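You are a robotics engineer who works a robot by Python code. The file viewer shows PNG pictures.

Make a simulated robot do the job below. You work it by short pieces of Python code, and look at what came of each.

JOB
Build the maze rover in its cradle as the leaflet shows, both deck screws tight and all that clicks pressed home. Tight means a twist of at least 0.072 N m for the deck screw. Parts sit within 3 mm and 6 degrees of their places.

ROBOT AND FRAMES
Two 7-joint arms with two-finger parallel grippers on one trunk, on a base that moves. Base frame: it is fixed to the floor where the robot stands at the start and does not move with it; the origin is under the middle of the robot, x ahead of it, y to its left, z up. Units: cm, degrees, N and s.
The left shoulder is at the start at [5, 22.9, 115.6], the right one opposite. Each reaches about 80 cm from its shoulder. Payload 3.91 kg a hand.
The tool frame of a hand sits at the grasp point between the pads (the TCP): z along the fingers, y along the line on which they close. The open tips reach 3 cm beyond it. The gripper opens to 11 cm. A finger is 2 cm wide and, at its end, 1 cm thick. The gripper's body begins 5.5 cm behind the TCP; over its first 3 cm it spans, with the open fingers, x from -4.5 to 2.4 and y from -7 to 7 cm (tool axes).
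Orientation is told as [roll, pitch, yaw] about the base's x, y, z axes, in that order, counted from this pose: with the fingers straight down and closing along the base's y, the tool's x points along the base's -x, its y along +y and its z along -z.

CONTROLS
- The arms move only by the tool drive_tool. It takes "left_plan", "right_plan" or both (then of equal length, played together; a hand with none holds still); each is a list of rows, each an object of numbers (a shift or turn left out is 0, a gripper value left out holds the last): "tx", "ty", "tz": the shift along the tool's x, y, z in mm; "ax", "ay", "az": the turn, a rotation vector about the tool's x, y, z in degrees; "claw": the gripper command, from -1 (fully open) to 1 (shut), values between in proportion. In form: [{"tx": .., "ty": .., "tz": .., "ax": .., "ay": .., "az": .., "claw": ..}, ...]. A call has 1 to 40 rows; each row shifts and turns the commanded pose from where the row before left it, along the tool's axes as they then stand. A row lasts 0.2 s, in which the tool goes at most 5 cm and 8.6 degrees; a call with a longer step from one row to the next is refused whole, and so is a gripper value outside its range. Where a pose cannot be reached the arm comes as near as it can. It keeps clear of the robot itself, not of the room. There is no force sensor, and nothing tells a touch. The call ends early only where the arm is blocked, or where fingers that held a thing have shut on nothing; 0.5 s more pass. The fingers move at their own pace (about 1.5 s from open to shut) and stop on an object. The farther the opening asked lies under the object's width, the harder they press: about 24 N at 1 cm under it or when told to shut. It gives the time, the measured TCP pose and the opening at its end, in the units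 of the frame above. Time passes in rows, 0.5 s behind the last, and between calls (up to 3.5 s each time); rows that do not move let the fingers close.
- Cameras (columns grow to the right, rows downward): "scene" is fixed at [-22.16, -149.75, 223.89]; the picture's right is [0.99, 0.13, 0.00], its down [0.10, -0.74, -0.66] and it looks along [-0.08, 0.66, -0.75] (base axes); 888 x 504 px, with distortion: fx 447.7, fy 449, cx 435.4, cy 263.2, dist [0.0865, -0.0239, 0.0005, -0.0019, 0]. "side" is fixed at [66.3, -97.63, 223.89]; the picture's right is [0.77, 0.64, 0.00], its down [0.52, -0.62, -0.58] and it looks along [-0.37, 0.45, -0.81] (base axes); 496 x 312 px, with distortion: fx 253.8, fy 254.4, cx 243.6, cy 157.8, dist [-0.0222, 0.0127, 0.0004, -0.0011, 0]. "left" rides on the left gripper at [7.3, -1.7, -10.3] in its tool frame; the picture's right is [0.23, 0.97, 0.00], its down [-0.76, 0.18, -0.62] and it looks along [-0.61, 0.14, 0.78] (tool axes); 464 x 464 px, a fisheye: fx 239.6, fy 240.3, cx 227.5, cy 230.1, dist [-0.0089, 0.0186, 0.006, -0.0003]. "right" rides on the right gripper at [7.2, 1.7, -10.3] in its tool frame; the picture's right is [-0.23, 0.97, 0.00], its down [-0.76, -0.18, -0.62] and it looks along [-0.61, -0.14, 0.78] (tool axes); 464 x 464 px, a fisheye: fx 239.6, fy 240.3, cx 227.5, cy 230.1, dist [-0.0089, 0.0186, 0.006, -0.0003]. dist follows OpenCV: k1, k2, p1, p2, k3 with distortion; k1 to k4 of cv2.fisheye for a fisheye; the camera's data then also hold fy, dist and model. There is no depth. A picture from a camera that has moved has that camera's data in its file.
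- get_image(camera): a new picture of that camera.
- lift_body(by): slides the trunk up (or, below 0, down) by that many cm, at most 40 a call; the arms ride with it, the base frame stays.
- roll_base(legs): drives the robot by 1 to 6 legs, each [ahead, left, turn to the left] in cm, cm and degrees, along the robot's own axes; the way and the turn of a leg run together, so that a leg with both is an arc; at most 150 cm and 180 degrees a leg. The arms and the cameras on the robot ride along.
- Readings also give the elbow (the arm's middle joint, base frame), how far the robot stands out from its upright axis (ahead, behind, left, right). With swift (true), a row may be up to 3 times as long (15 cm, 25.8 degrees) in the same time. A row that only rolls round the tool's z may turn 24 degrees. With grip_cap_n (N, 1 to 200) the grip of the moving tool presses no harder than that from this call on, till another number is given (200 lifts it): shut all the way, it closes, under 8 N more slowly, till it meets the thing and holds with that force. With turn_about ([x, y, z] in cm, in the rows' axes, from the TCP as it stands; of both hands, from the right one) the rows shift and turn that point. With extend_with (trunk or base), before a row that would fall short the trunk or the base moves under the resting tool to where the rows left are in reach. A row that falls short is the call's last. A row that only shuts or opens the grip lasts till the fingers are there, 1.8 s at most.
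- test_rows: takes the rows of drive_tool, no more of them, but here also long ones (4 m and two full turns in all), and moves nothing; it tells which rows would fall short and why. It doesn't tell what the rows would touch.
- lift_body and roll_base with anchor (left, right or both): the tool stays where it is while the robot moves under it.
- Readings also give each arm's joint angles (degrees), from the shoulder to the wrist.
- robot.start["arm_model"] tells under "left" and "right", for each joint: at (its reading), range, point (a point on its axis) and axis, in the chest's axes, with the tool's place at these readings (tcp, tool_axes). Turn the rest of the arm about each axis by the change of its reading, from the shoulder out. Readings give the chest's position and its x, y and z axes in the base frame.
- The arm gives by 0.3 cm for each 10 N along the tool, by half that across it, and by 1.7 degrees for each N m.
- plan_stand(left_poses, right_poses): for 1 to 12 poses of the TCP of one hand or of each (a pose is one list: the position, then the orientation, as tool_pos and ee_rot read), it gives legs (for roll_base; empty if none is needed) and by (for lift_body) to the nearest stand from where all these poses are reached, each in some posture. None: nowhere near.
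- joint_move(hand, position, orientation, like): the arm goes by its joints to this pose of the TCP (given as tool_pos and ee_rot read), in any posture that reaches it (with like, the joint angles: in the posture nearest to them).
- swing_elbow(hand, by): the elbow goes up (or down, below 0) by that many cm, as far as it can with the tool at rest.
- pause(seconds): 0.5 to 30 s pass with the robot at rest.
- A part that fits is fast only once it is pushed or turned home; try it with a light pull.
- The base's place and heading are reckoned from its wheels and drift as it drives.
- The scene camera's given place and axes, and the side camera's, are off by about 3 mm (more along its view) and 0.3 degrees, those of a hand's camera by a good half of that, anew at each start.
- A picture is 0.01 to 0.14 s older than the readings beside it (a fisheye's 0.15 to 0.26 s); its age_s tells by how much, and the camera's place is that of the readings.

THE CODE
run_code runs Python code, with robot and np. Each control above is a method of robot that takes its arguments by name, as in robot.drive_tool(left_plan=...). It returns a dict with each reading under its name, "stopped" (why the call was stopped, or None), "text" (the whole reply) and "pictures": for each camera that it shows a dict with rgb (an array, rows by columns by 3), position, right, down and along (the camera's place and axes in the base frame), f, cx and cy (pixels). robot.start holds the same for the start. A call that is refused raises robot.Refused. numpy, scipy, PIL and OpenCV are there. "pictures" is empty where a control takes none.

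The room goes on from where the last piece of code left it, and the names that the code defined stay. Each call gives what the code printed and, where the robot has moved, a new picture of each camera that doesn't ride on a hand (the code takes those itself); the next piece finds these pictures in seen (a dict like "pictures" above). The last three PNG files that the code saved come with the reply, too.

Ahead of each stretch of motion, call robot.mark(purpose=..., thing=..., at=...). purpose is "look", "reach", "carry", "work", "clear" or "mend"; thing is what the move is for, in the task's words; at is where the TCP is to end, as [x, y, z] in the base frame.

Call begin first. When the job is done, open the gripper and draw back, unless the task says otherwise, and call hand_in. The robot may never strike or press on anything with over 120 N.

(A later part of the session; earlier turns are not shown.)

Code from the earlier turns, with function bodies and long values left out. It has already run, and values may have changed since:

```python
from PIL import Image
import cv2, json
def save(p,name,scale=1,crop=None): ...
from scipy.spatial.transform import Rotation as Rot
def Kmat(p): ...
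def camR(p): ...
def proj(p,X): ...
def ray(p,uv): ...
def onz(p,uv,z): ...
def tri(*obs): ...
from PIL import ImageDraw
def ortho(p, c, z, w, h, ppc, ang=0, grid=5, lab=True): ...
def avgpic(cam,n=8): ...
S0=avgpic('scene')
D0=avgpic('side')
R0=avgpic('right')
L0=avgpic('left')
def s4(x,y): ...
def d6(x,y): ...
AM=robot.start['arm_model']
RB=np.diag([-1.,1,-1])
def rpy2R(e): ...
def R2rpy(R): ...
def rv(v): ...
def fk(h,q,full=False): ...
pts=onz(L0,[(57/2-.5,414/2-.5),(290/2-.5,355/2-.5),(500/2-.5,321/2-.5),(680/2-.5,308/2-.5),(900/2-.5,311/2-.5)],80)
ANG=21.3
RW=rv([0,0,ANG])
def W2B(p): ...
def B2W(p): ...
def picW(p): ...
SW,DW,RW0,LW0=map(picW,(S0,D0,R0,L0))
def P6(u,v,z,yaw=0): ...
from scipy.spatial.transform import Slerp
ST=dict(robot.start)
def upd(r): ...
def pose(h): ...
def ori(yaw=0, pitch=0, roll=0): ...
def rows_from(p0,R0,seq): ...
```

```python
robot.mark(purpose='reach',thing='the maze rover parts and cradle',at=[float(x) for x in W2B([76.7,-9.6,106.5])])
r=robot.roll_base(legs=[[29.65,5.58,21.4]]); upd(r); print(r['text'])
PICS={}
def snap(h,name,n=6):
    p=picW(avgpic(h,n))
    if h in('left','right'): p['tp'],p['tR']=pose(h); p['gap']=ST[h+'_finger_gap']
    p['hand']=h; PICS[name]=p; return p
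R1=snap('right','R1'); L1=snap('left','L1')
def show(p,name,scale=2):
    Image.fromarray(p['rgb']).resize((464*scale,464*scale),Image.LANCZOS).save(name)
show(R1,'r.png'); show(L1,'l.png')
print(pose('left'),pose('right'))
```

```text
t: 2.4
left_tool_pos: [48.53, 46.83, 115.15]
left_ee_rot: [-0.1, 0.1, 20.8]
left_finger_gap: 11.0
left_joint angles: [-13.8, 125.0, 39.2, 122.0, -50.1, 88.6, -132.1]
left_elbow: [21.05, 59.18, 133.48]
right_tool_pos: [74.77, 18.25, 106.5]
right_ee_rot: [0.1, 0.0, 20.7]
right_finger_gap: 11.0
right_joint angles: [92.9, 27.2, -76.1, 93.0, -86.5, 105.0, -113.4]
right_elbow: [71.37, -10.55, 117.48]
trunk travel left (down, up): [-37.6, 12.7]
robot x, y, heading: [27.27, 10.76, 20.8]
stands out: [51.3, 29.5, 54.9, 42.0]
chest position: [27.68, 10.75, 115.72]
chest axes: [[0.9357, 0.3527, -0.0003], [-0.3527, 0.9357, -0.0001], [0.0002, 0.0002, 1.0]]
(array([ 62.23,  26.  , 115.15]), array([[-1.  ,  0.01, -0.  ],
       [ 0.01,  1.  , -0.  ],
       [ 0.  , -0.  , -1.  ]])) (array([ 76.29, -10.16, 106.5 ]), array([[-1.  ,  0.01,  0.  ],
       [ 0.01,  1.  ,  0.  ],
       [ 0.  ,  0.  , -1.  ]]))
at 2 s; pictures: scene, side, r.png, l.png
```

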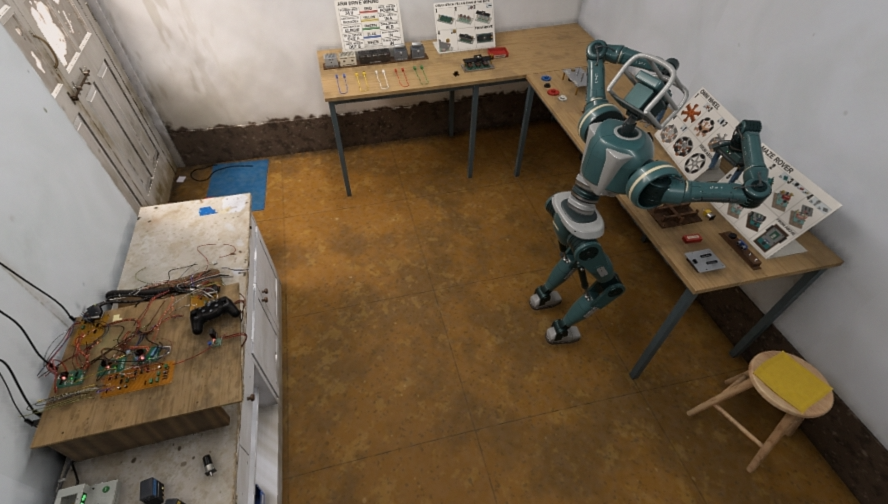

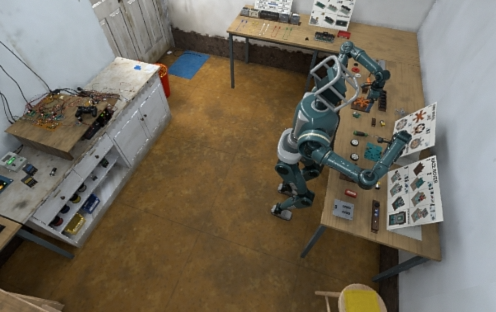

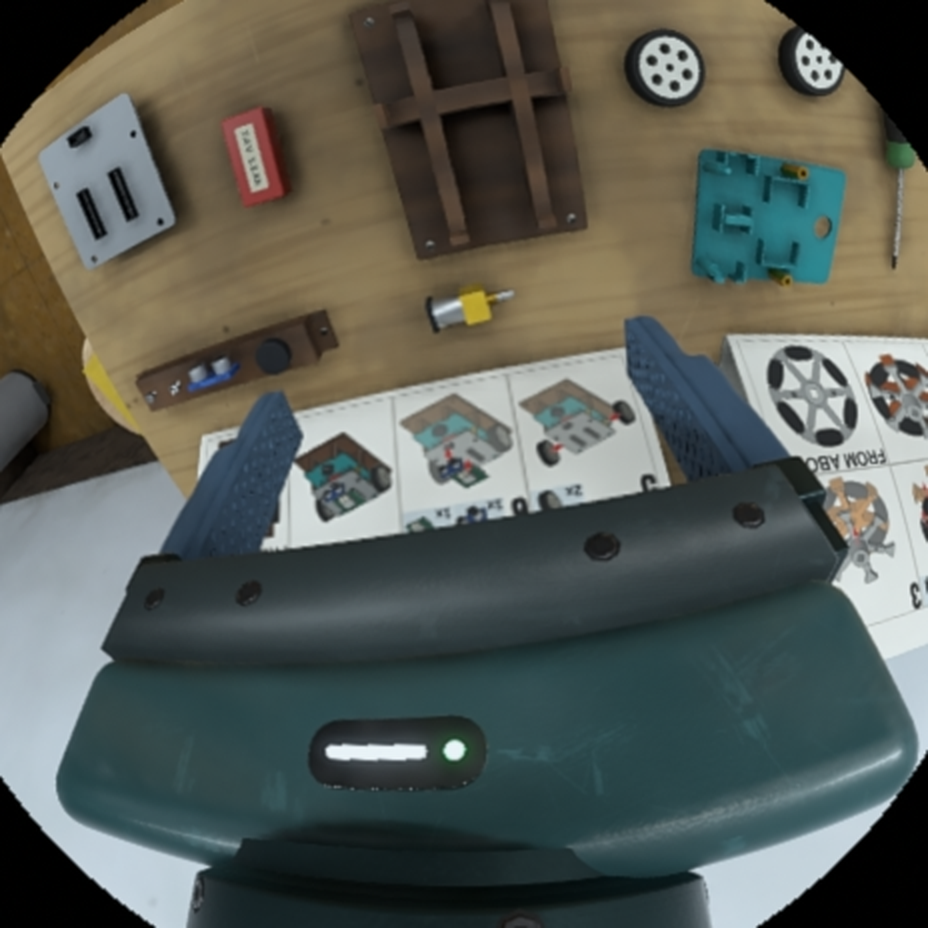

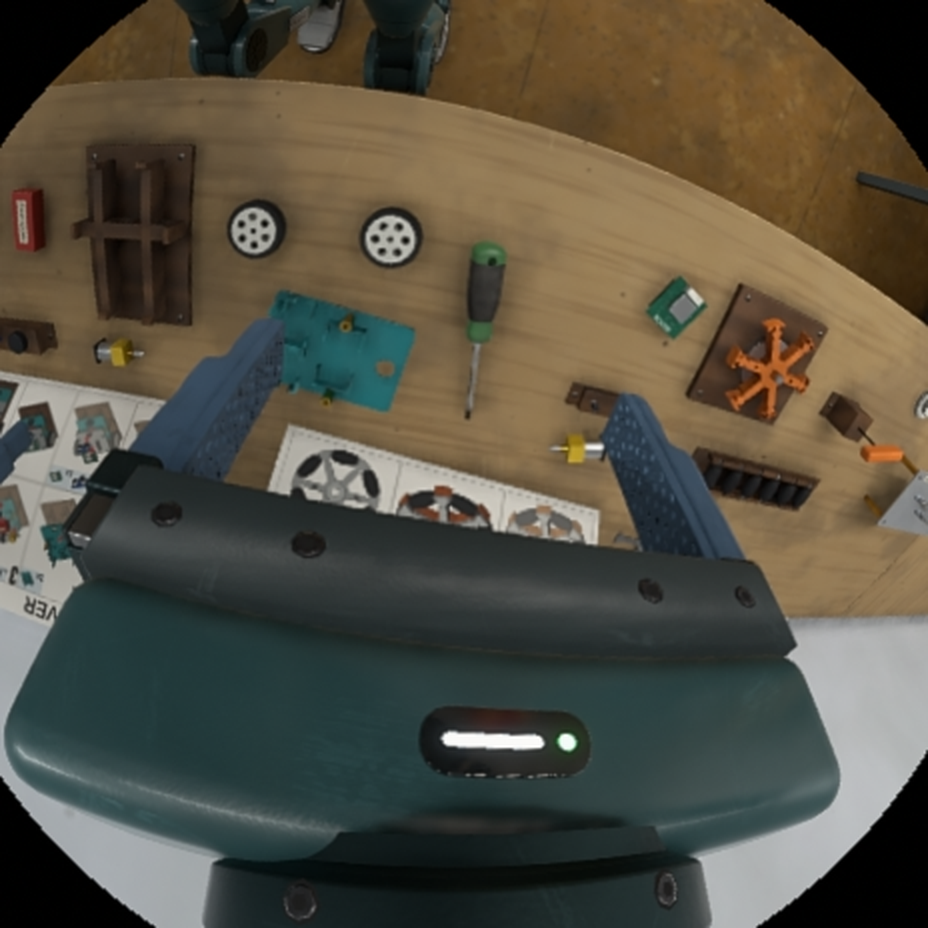

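```python
CMD={h:pose(h) for h in('left','right')}
GAP={'left':11.0,'right':11.0}
def angle(Ra,Rb): return np.degrees(Rot.from_matrix(Ra.T@Rb).magnitude())
def path(h,wps,v=4.0,w=8.0,n=None,blend=0.0,ease=True):
    """wps: list of (p,R[,gap]); returns a list of row poses, smooth start and end, corners rounded by blend (rows)"""
    P=[CMD[h][0]];Q=[CMD[h][1]];G=[GAP[h]]
    for s in wps:
        P.append(np.array(s[0],float) if s[0] is not None else P[-1]); Q.append(s[1] if len(s)>1 and s[1] is not None else Q[-1]); G.append(s[2] if len(s)>2 and s[2] is not None else G[-1])
    T=np.r_[0,np.cumsum([max(np.linalg.norm(P[i+1]-P[i])/v,angle(Q[i],Q[i+1])/w,1e-3) for i in range(len(P)-1)])]
    P=np.array(P); sl=Slerp(T,Rot.from_matrix(np.array(Q)))
    def wts(n):
        k=np.ones(n)
        if ease and n>=3: k[0]=.5;k[-1]=.35
        if ease and n>=5: k[-2]=.7
        return k
    m=1
    while wts(m).sum()<T[-1]-1e-6: m+=1
    n=max(n or 0,m); k=wts(n); ts=np.clip(np.cumsum(k)/k.sum()*T[-1],0,T[-1])
    out=[]
    for t in ts:
        b=min(blend,t,T[-1]-t); tt=np.clip(t+np.linspace(-b,b,9),0,T[-1])
        p=np.array([np.interp(tt,T,P[:,j]).mean() for j in range(3)])
        g=float(np.interp(t,T,G)) if max(G)-min(G)>1e-6 else None
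        out.append((p,sl(tt).mean().as_matrix(),g))
    return out
def report(h):
    p,R=pose(h); e=p-CMD[h][0]; er=np.degrees(Rot.from_matrix(R@CMD[h][1].T).as_rotvec())
    print(f"t={ST['t']} {h} at {p} rpy {R2rpy(R)} err {e} rot {er} gap {ST[h+'_finger_gap']} q {ST[h+'_joint angles']} elbow {B2W(ST[h+'_elbow'])} chest z {ST['chest position'][2]}")
def test(seqs):
    kw={h+'_plan':rows_from(*CMD[h],s) for h,s in seqs.items()}
    return robot.test_rows(**kw)['text']
LOG=[]
def run(seqs,check=True,quiet=False,**k):
    n=max(len(s) for s in seqs.values())
    seqs={h:list(s)+[(s[-1][0],s[-1][1],None)]*(n-len(s)) for h,s in seqs.items()}
    kw={h+'_plan':rows_from(*CMD[h],s) for h,s in seqs.items()}
    if check:
        t=robot.test_rows(**kw)['text']
        if 'would fall short: row' in t: raise RuntimeError(t)
    r=robot.drive_tool(**kw,**k); upd(r)
    for h,s in seqs.items():
        CMD[h]=(s[-1][0].copy(),s[-1][1].copy())
        gs=[x[2] for x in s if len(x)>2 and x[2] is not None]
        if gs: GAP[h]=gs[-1]
        LOG.append((ST['t'],h,CMD[h],pose(h),ST[h+'_finger_gap']))
        if not quiet: report(h)
    if r['stopped']: print('STOPPED:',r['stopped']); print(r['text'])
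    return r
def move(h,wps,v=4.0,w=8.0,blend=0.0,n=None,ease=True,**k): return run({h:path(h,wps,v,w,n,blend,ease)},**k)
CAM={'left':np.array([7.3,-1.7,-10.3]),'right':np.array([7.2,1.7,-10.3])}
LF0=np.array([87.65,0.5,83.1]); LFs=np.array([0.507,0,0.862]); LFn=np.array([-0.862,0,0.507])
Rl=ori(0,55); c=LF0+20.5*LFs+18.5*LFn+[0,-26,0]; pl=c-Rl@CAM['right']
print(pl,'tip clearance',np.dot(pl+3*Rl[:,2]-LF0,LFn))
print(test({'right':path('right',[(pl,Rl)])}))
robot.mark(purpose='look',thing='the leaflet',at=[float(x) for x in W2B(pl)])
r=move('right',[(pl,Rl)]); print(r['text'], r['pictures'].keys())
R2=snap('right','R2'); show(R2,'r.png')
def leaf(p,v0,v1,s0,s1,ppc=40):
    jj,ii=np.meshgrid(np.arange(int((v0-v1)*ppc)),np.arange(int((s1-s0)*ppc)))
    X=LF0+(s1-ii/ppc)[...,None]*LFs+(v0-jj/ppc)[...,None]*np.array([0,1,0])
    uv=proj(p,X).astype(np.float32); return Image.fromarray(cv2.remap(p['rgb'],uv[...,0],uv[...,1],cv2.INTER_LANCZOS4))
leaf(R2,1,-42,10,30,36).save('a.png')
```

```text
[ 94.66 -27.2  110.14] tip clearance 4.673174532989089
every row is in reach
t=4.6 right at [ 94.52 -26.98 110.3 ] rpy [ -0.5 -55.1   0.4] err [-0.15  0.22  0.16] rot [-0.29 -0.1  -0.01] gap 11.0 q [89.3, 49.4, -79.2, 92.7, -129.7, 60.6, -130.2] elbow [ 55.91 -45.45 115.53] chest z 115.67
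t: 4.6
left_tool_pos: [48.54, 46.82, 115.18]
left_ee_rot: [-0.1, 0.1, 20.8]
left_finger_gap: 11.0
left_joint angles: [-13.7, 125.0, 39.2, 121.9, -50.1, 88.6, -132.2]
left_elbow: [21.33, 58.96, 133.69]
right_tool_pos: [97.86, 9.2, 110.3]
right_ee_rot: [-0.5, -55.1, 21.7]
right_finger_gap: 11.0
right_joint angles: [89.3, 49.4, -79.2, 92.7, -129.7, 60.6, -130.2]
right_elbow: [68.6, -22.04, 115.53]
right joints allow a turn about the tool's z of: [340.0, -50.0]
trunk travel left (down, up): [-37.6, 12.7]
robot x, y, heading: [27.31, 10.78, 20.8]
stands out: [68.2, 29.5, 54.9, 51.9]
chest position: [27.7, 10.74, 115.67]
chest axes: [[0.9357, 0.3529, 0.0001], [-0.3529, 0.9357, 0.0001], [0.0, -0.0001, 1.0]] dict_keys([])
at 5 s; pictures: scene, side, r.png, a.png
```

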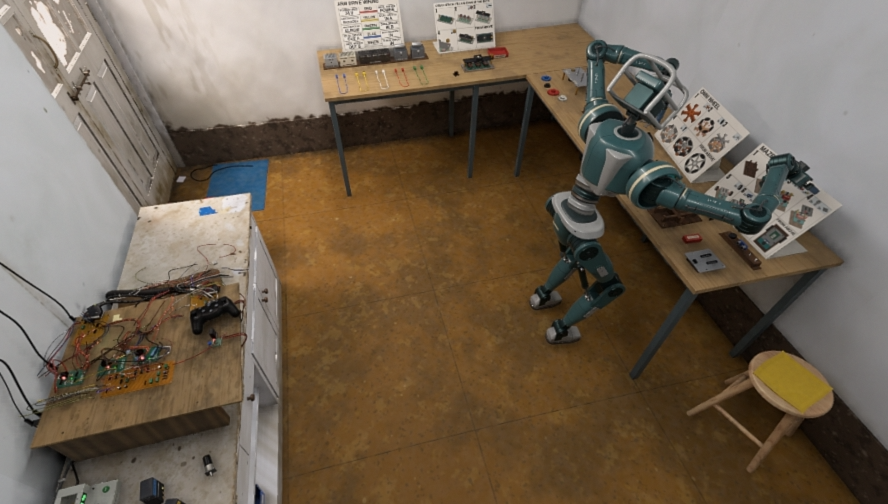

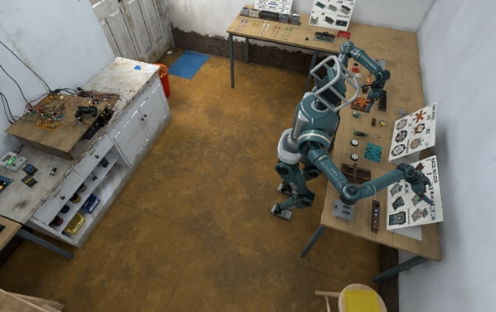

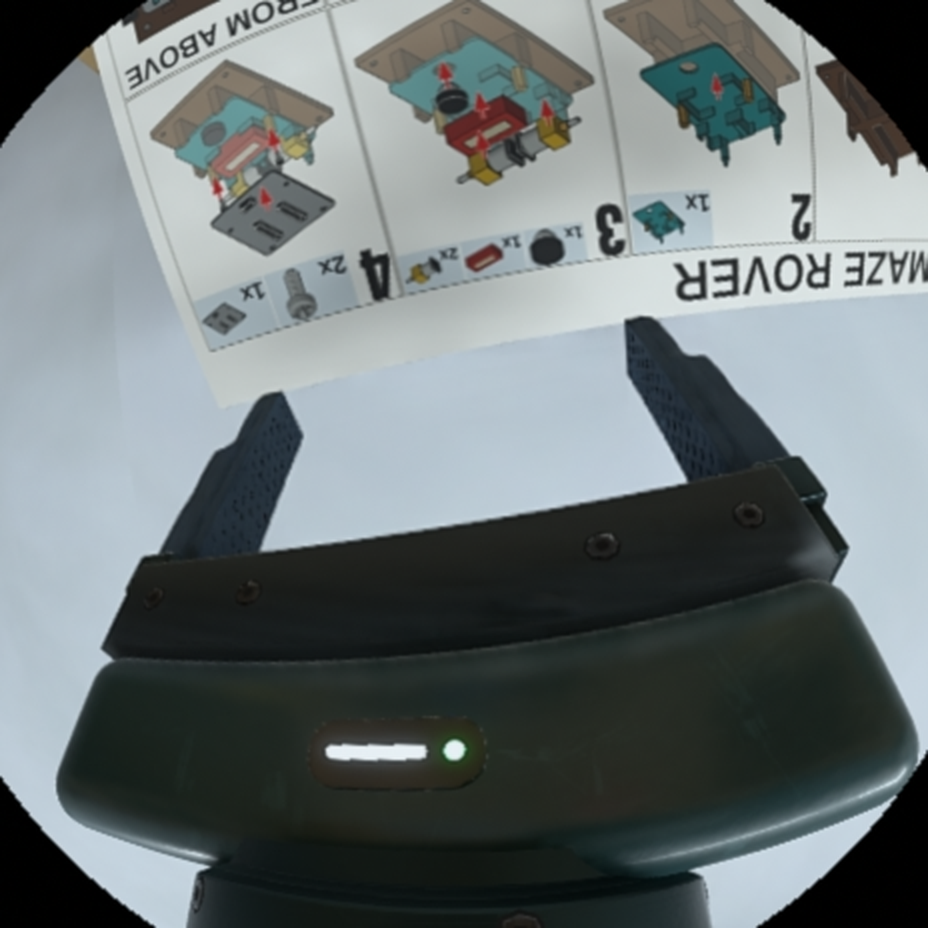

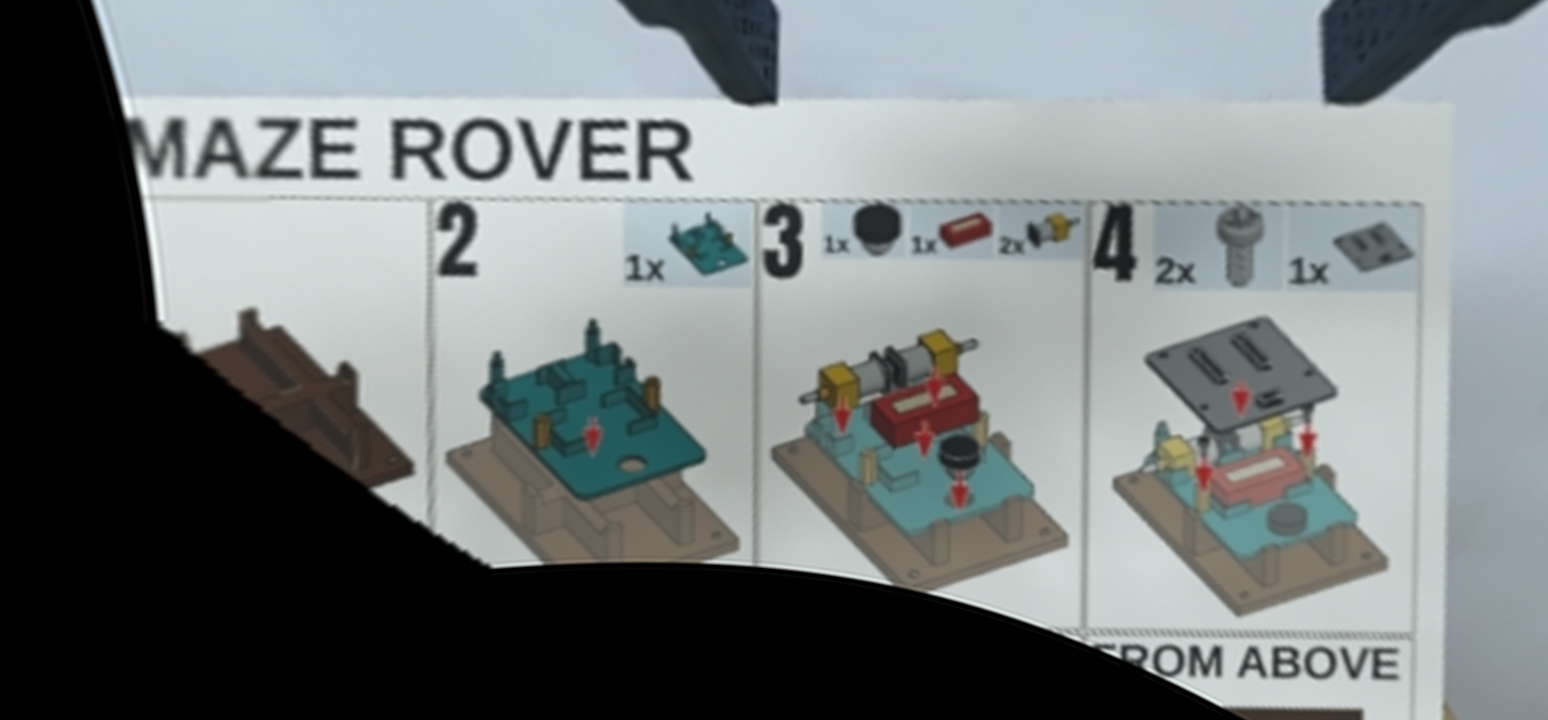

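```python
Rl=ori(0,38); c=LF0+10*LFs+18.5*LFn+[0,-21,0]; pl=c-Rl@CAM['right']
print(pl,'tip clearance',np.dot(pl+3*Rl[:,2]-LF0,LFn))
robot.mark(purpose='look',thing='the leaflet',at=[float(x) for x in W2B(pl)])
r=move('right',[(pl,Rl)])
R3=snap('right','R3',10); show(R3,'r.png')
leaf(R3,1,-21,-1,14,64).save('a.png'); leaf(R3,-20,-42,-1,14,64).save('b.png')
```

```text
[ 88.79 -22.2   97.42] tip clearance 3.4864733456800163
t=6.2 right at [ 88.7  -22.33  97.28] rpy [ -0.2 -38.    0. ] err [-0.09 -0.13 -0.14] rot [-0.16 -0.   -0.12] gap 11.0 q [81.1, 46.6, -84.0, 98.8, -127.4, 67.8, -122.5] elbow [ 56.71 -44.45 112.48] chest z 115.67
at 6 s; pictures: scene, side, r.png, a.png, b.png
```

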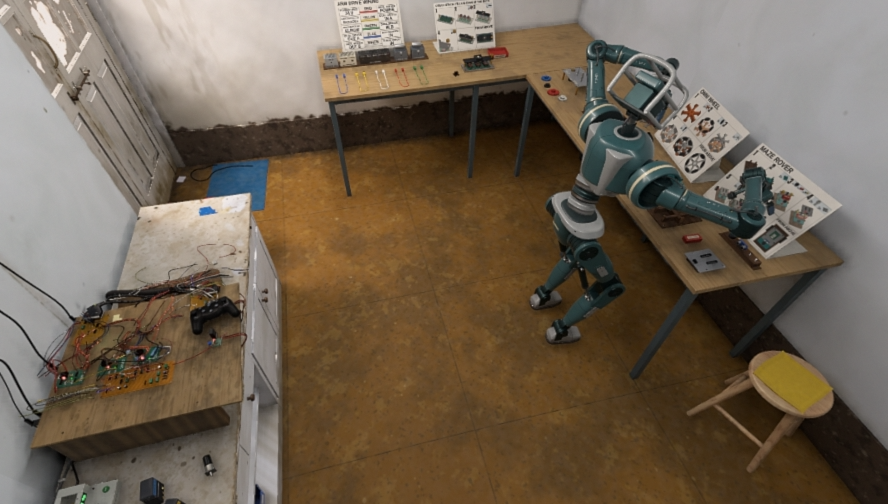

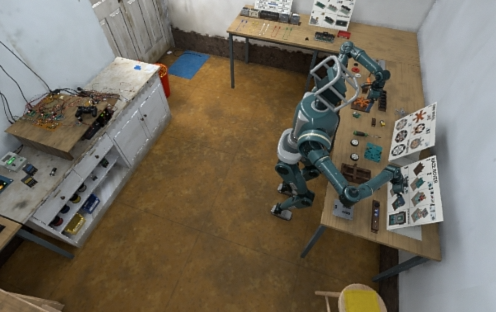

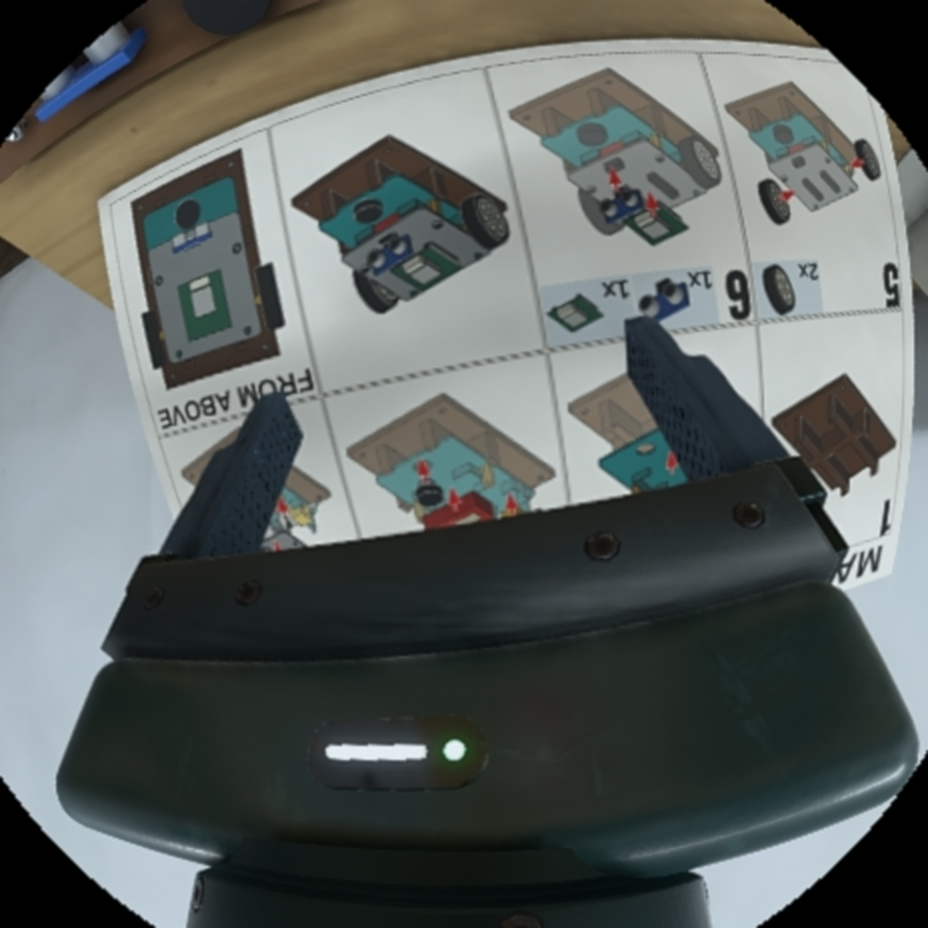

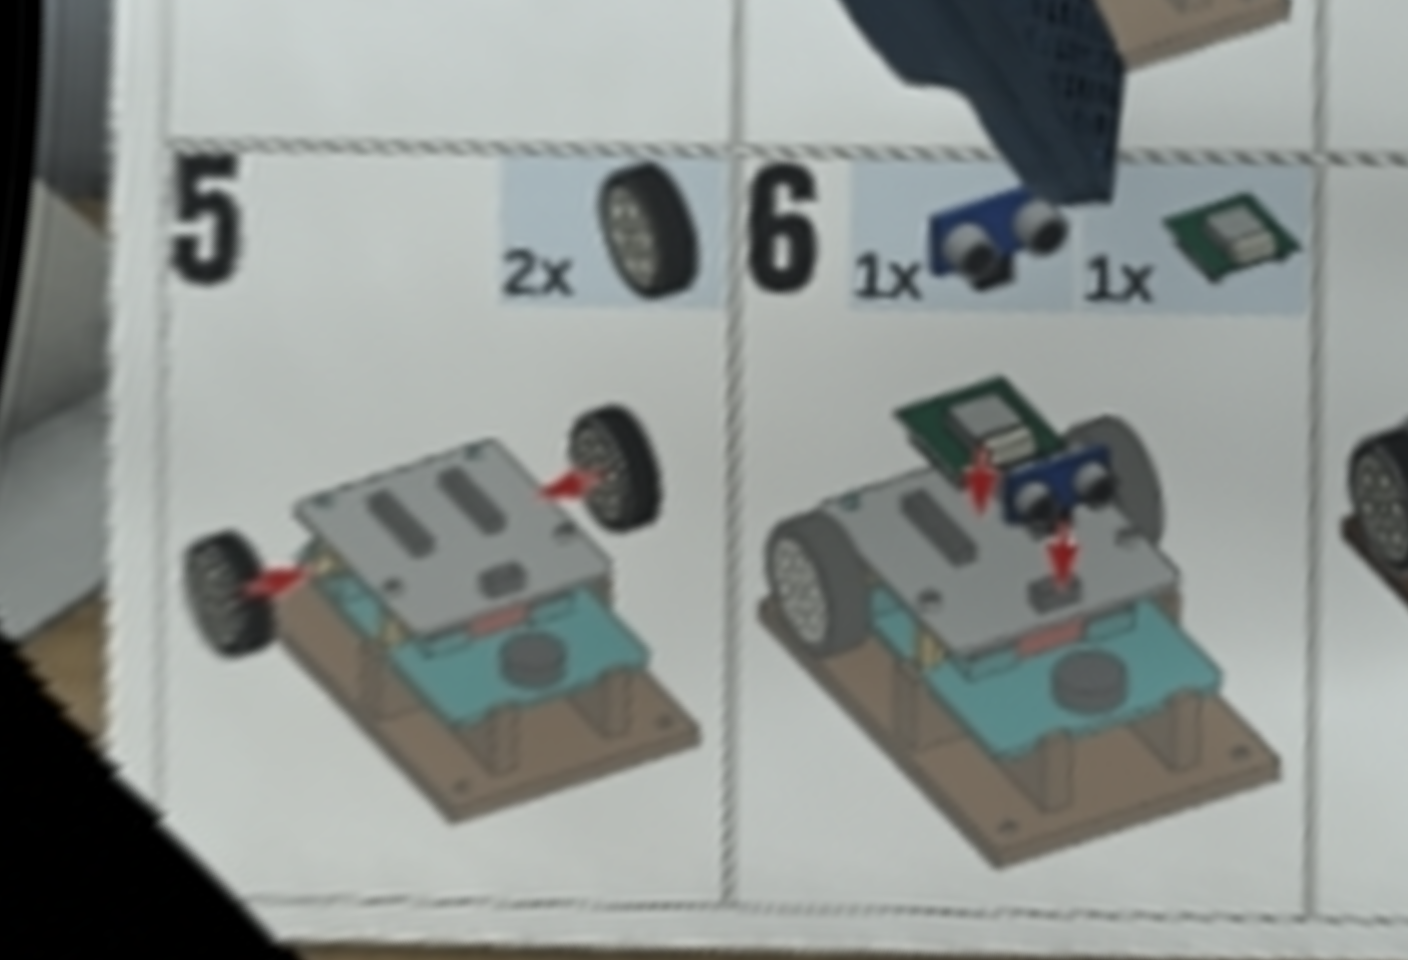

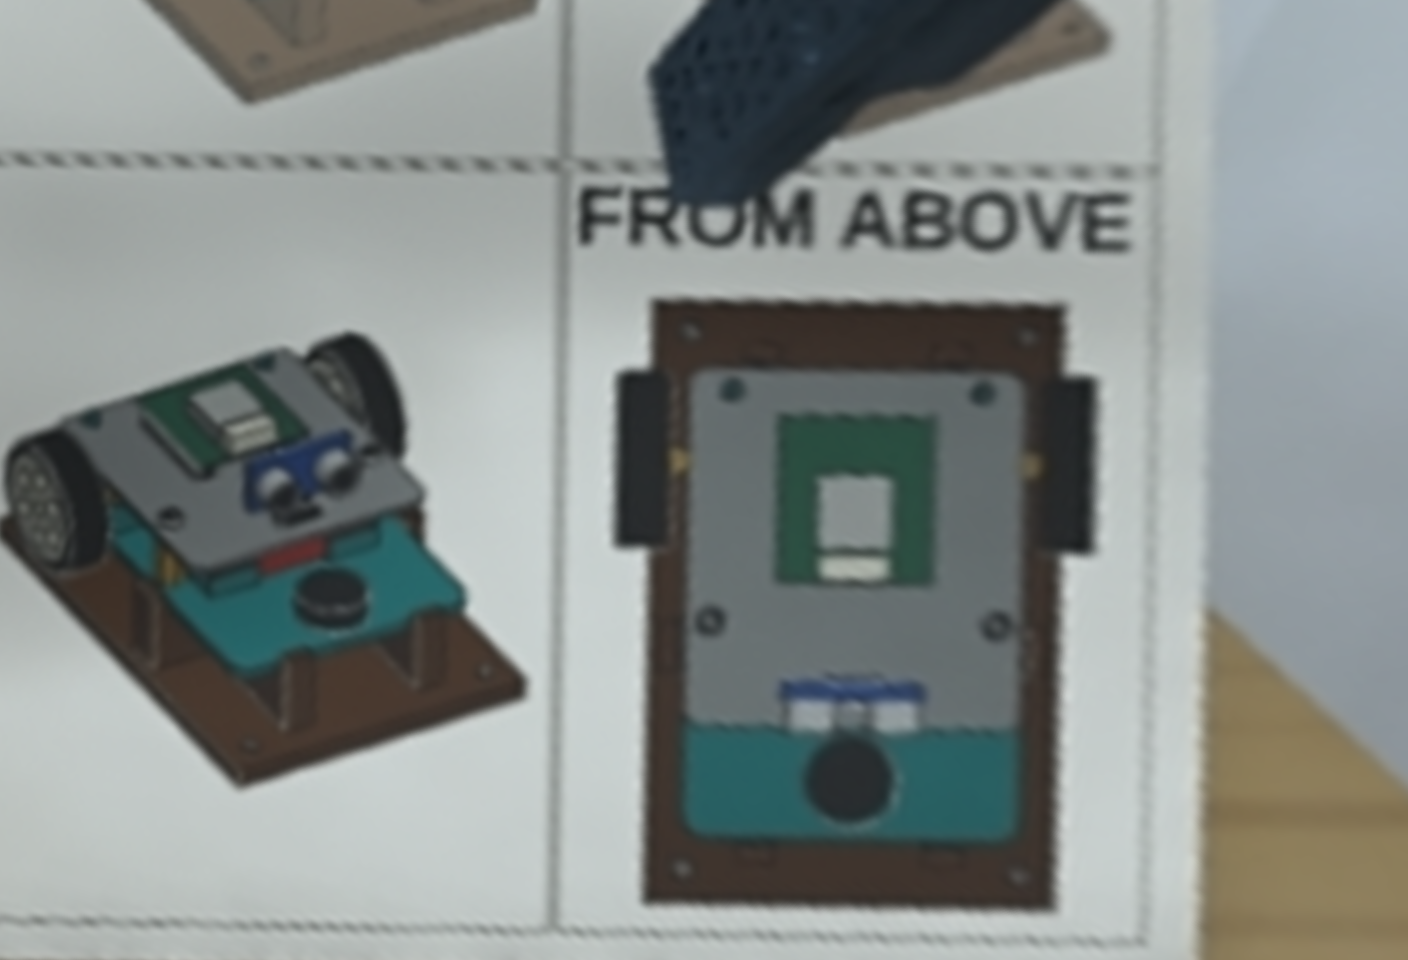

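```python
def sharp(im,a=1.0,s=4):
    x=np.array(im).astype(np.float32); return Image.fromarray(np.clip(x+a*(x-cv2.GaussianBlur(x,(0,0),s)),0,255).astype(np.uint8))
sharp(leaf(R2,-11,-29.5,13,25,80),1.2,6).save('a.png')
def zoom(p,x0,y0,x1,y1,sc=8,gam=1.0,tick=10,sh=0.8):
    src=p.get('f32',p['rgb']).astype(np.float32)
    W,H=int((x1-x0)*sc),int((y1-y0)*sc)
    jj,ii=np.meshgrid(np.arange(W),np.arange(H))
    x=cv2.remap(src,(x0+jj/sc).astype(np.float32),(y0+ii/sc).astype(np.float32),cv2.INTER_LANCZOS4)
    if sh: x=x+sh*(x-cv2.GaussianBlur(x,(0,0),sc*0.9))
    x=255*(np.clip(x,0,255)/255)**gam
    im=Image.fromarray(x.astype(np.uint8)); d=ImageDraw.Draw(im,'RGBA')
    if tick:
        for g in range(int(np.ceil(x0/tick))*tick,int(x1),tick): d.line([((g-x0)*sc,0),((g-x0)*sc,6)],fill=(255,255,0,255)); d.text(((g-x0)*sc+2,6),str(g),fill=(255,255,0,255))
        for g in range(int(np.ceil(y0/tick))*tick,int(y1),tick): d.line([(0,(g-y0)*sc),(6,(g-y0)*sc)],fill=(255,255,0,255)); d.text((8,(g-y0)*sc-5),str(g),fill=(255,255,0,255))
    return im
zoom(R1,335,60,435,155,10,0.8).save('b.png'); zoom(L1,125,135,220,215,11,0.8).save('c.png')
```

```text
at 6 s; pictures: a.png, b.png, c.png
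```

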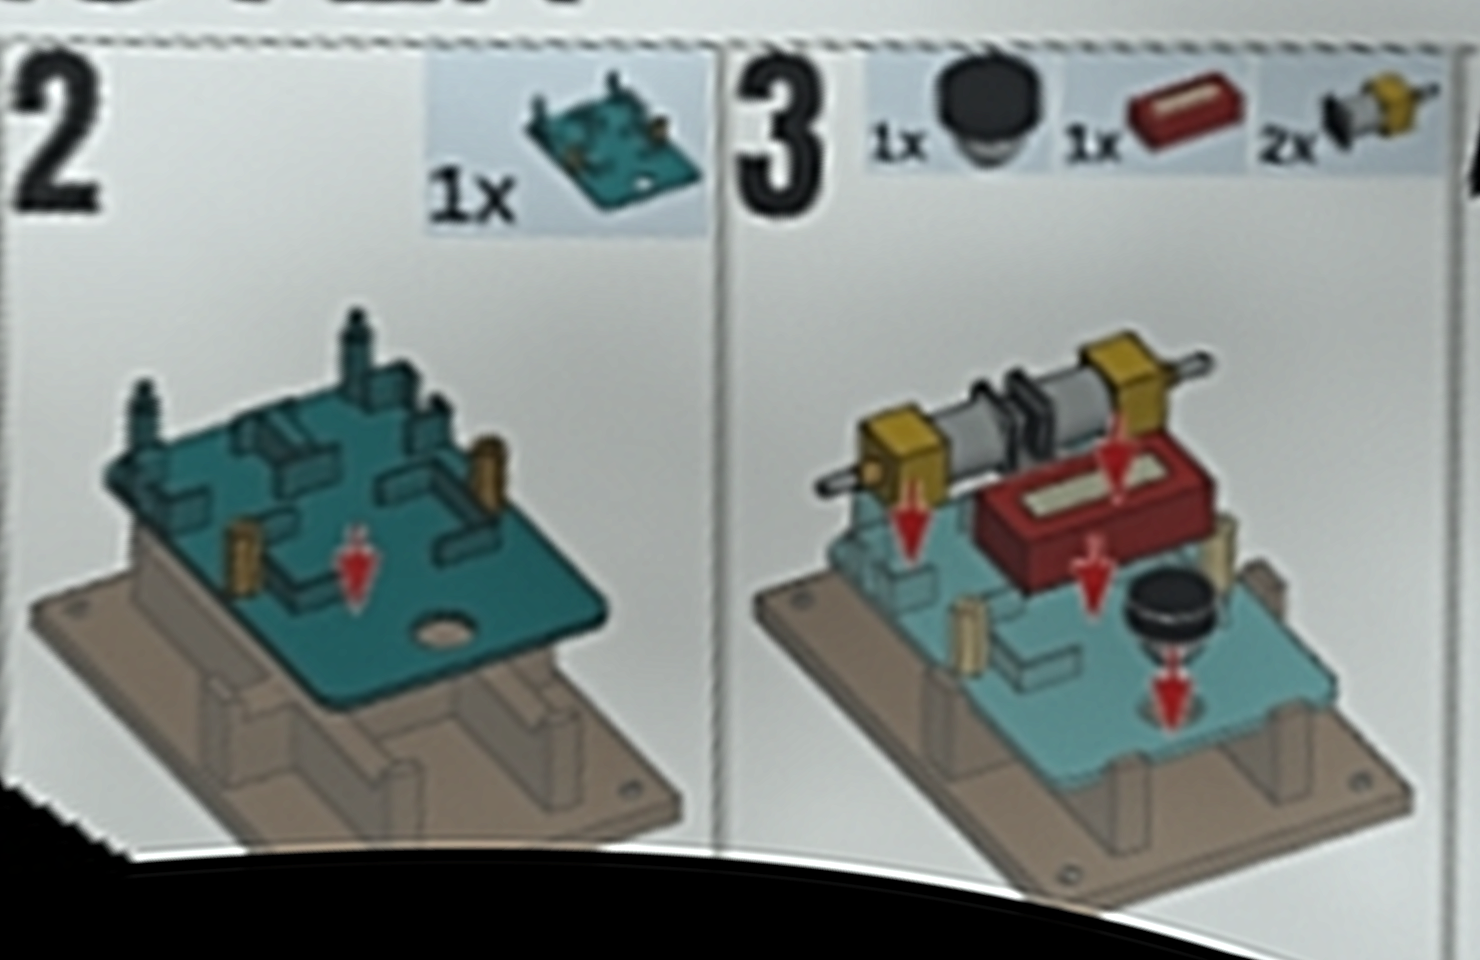

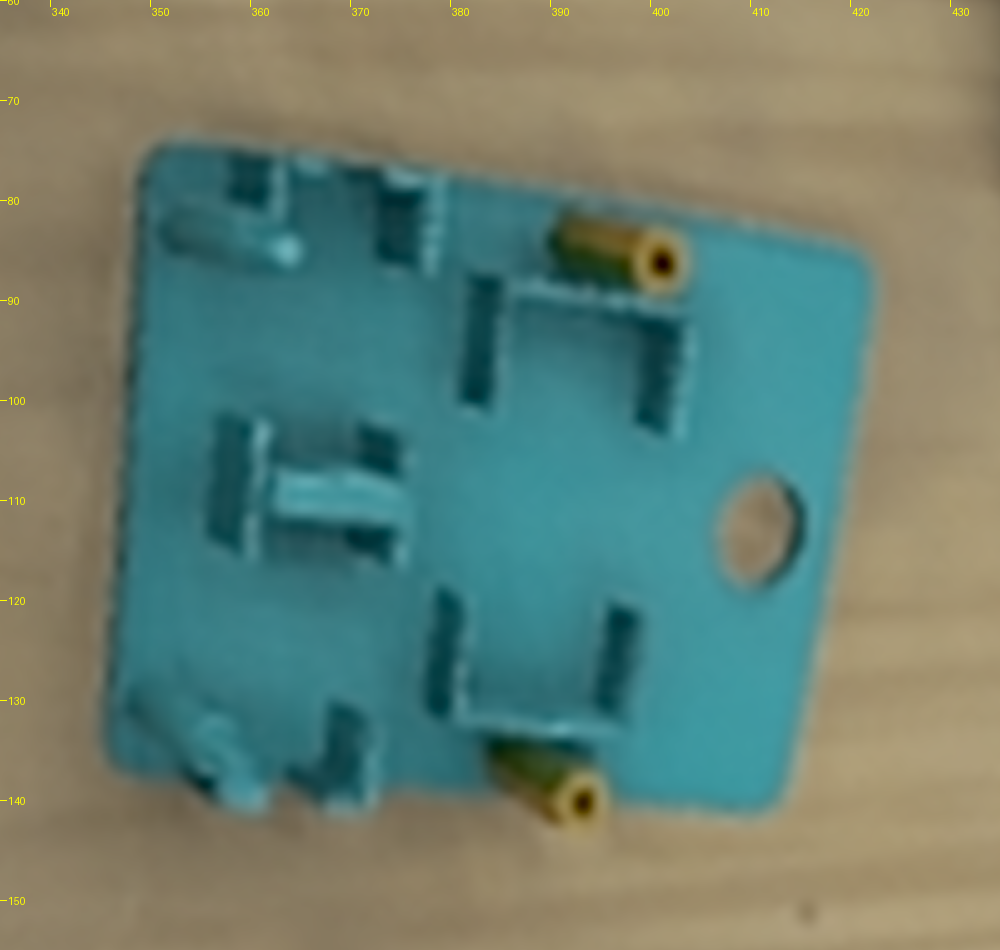

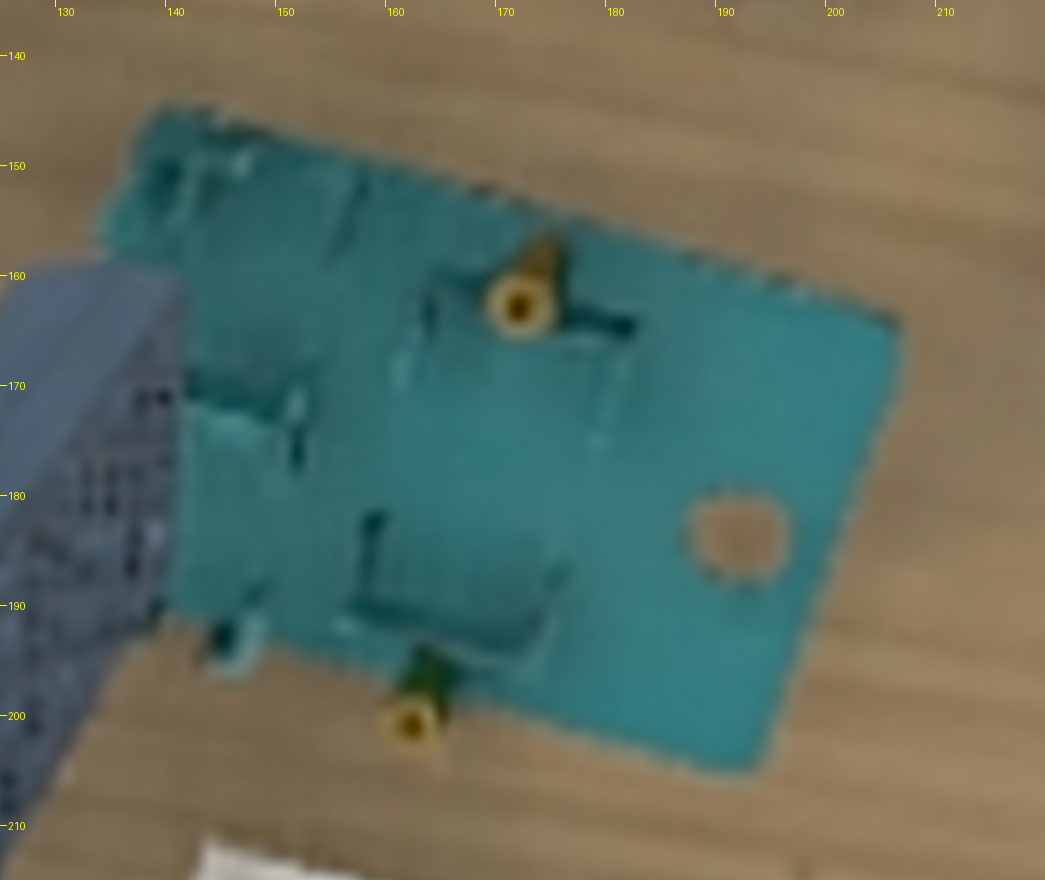

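```python
zoom(R1,160,0,360,175,6,0.6).save('a.png'); zoom(R1,10,35,180,210,6,0.7).save('b.png'); zoom(L1,170,90,370,245,6,0.8).save('c.png')
```

```text
at 6 s; pictures: a.png, b.png, c.png
```

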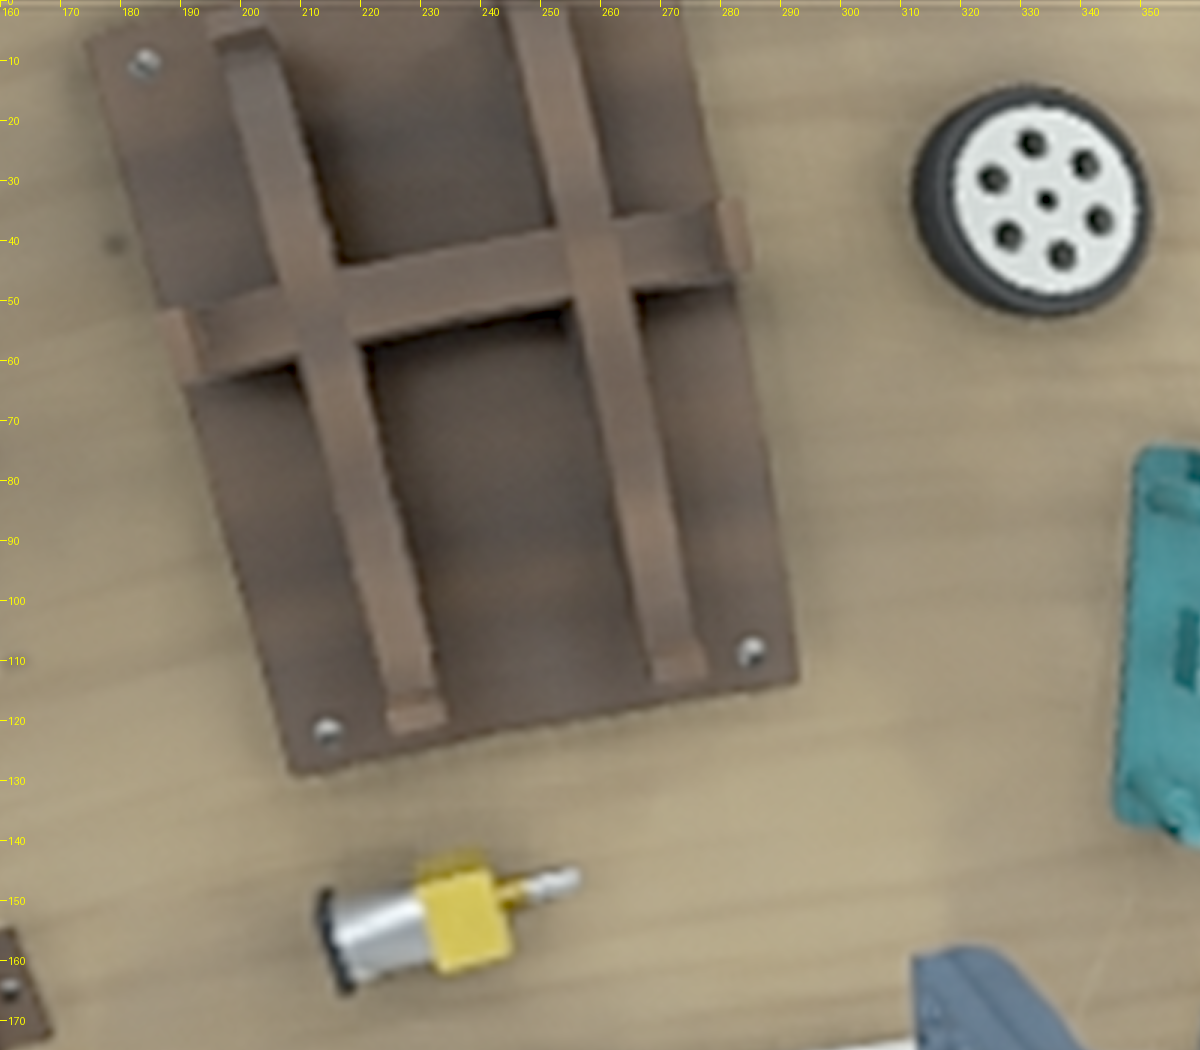

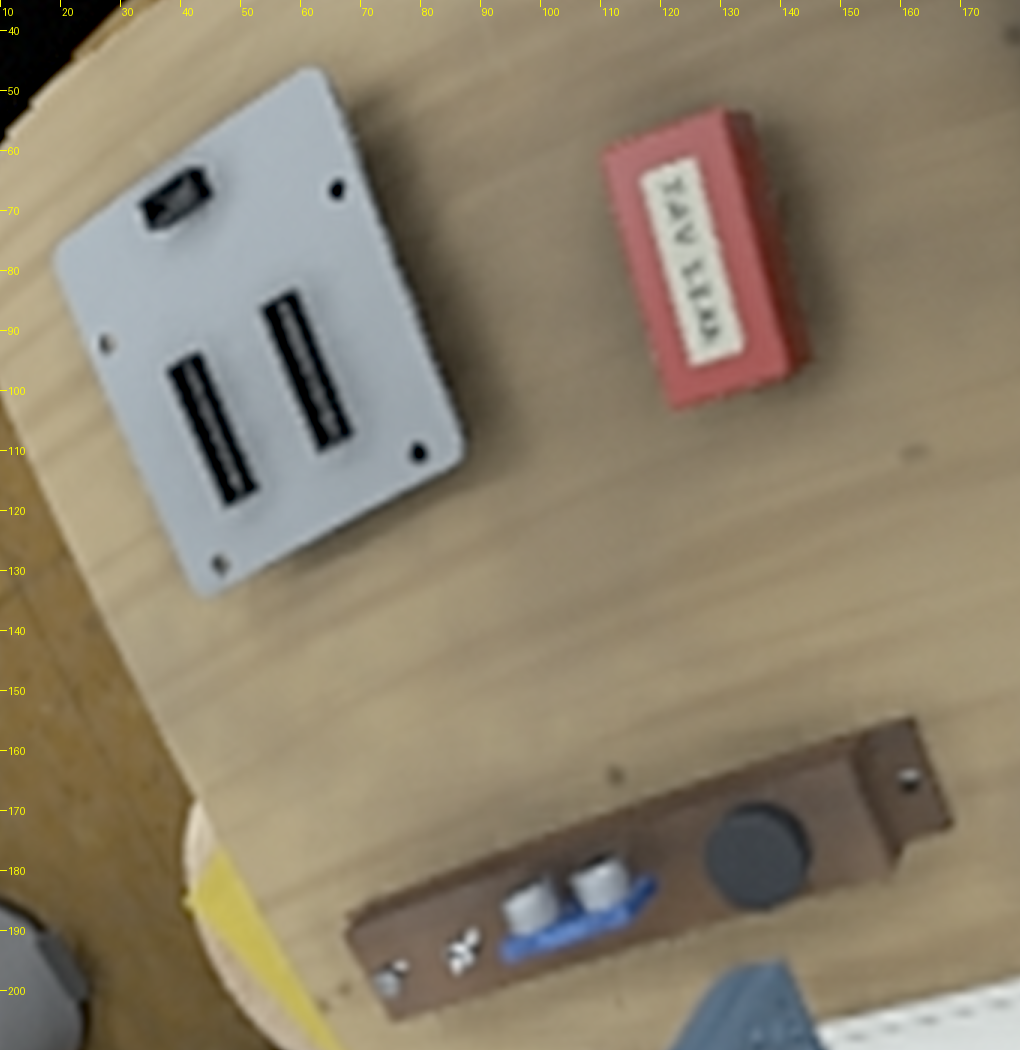

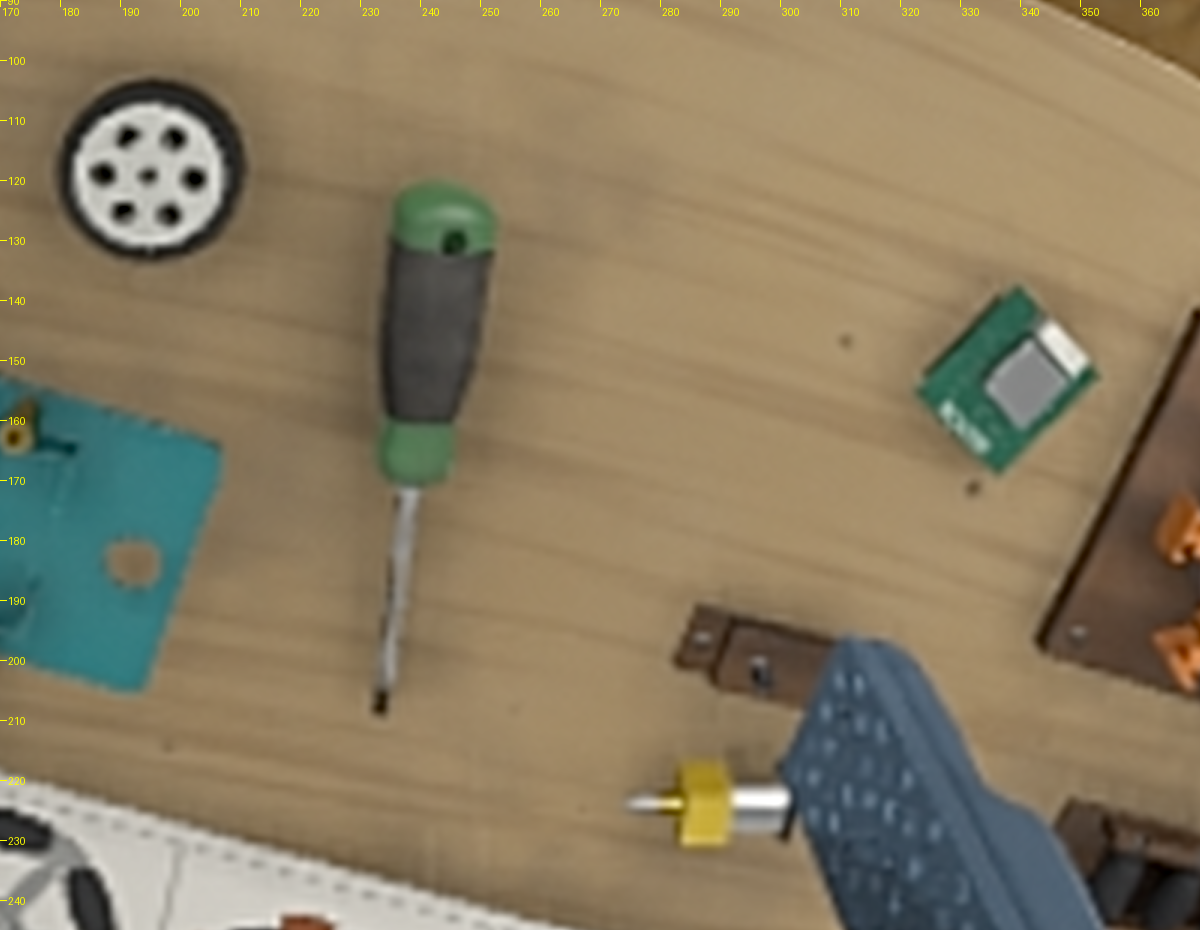

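```python
def gray(p): return p.get('f32',p['rgb']).astype(np.float32).mean(2)
def blob(p,uv,r=3,dark=True,it=5,ch=None):
    g=gray(p) if ch is None else ch
    c=np.array(uv,float); o=np.arange(-r,r+.01,.25); ox,oy=np.meshgrid(o,o); rr=np.hypot(ox,oy); m=rr<=r
    for _ in range(it):
        x=cv2.remap(g,(c[0]+ox).astype(np.float32),(c[1]+oy).astype(np.float32),cv2.INTER_CUBIC)
        if dark: x=-x
        bg=np.median(x[(rr>r-.8)&m]); pk=x[rr<r*.7].max(); w=np.clip(x-(bg+.35*(pk-bg)),0,.4*(pk-bg))*m
        c=c+np.array([(w*ox).sum(),(w*oy).sum()])/w.sum()
    return c
for n,a,b in [('so_near',blob(R1,(401.2,86.2),2.3),blob(L1,(172.2,162.8),2.3)),('so_far',blob(R1,(393.3,140.2),2.3),blob(L1,(162.5,200.8),2.3)),('hole',(411.1,113),(192.2,184)),('pin',(363.6,85),(135.7,155.7)),('w1',blob(R1,(334.5,33.3),2.6),blob(L1,(127,114.5),2.3))]:
    print(n,a,b,tri((R1,a),(L1,b)))
zoom(L1,0,65,150,195,8,0.6).save('a.png')
ortho(R1,(72,5),80.4,44,30,30,grid=2).save('b.png')
ortho(L1,(72,5),80.4,44,30,30,grid=2).save('c.png')
```

```text
so_near [401.19  86.29] [172.22 162.88] (array([74.31, 17.71, 82.81]), [[-0.1, -0.3], [0.0, 0.2]])
so_far [393.26 140.25] [163.08 200.05] (array([83.38, 16.54, 82.61]), [[-0.3, -0.7], [0.0, 0.6]])
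hole (411.1, 113) (192.2, 184) (array([79.51, 22.1 , 80.32]), [[-0.1, -0.2], [0.0, 0.1]])
pin (363.6, 85) (135.7, 155.7) (array([73.82, 10.35, 83.26]), [[-0.4, -0.8], [0.1, 0.6]])
w1 [334.45  33.29] [126.15 115.03] (array([66.18,  7.36, 81.73]), [[-0.1, -0.1], [0.0, 0.1]])
at 6 s; pictures: a.png, b.png, c.png
```

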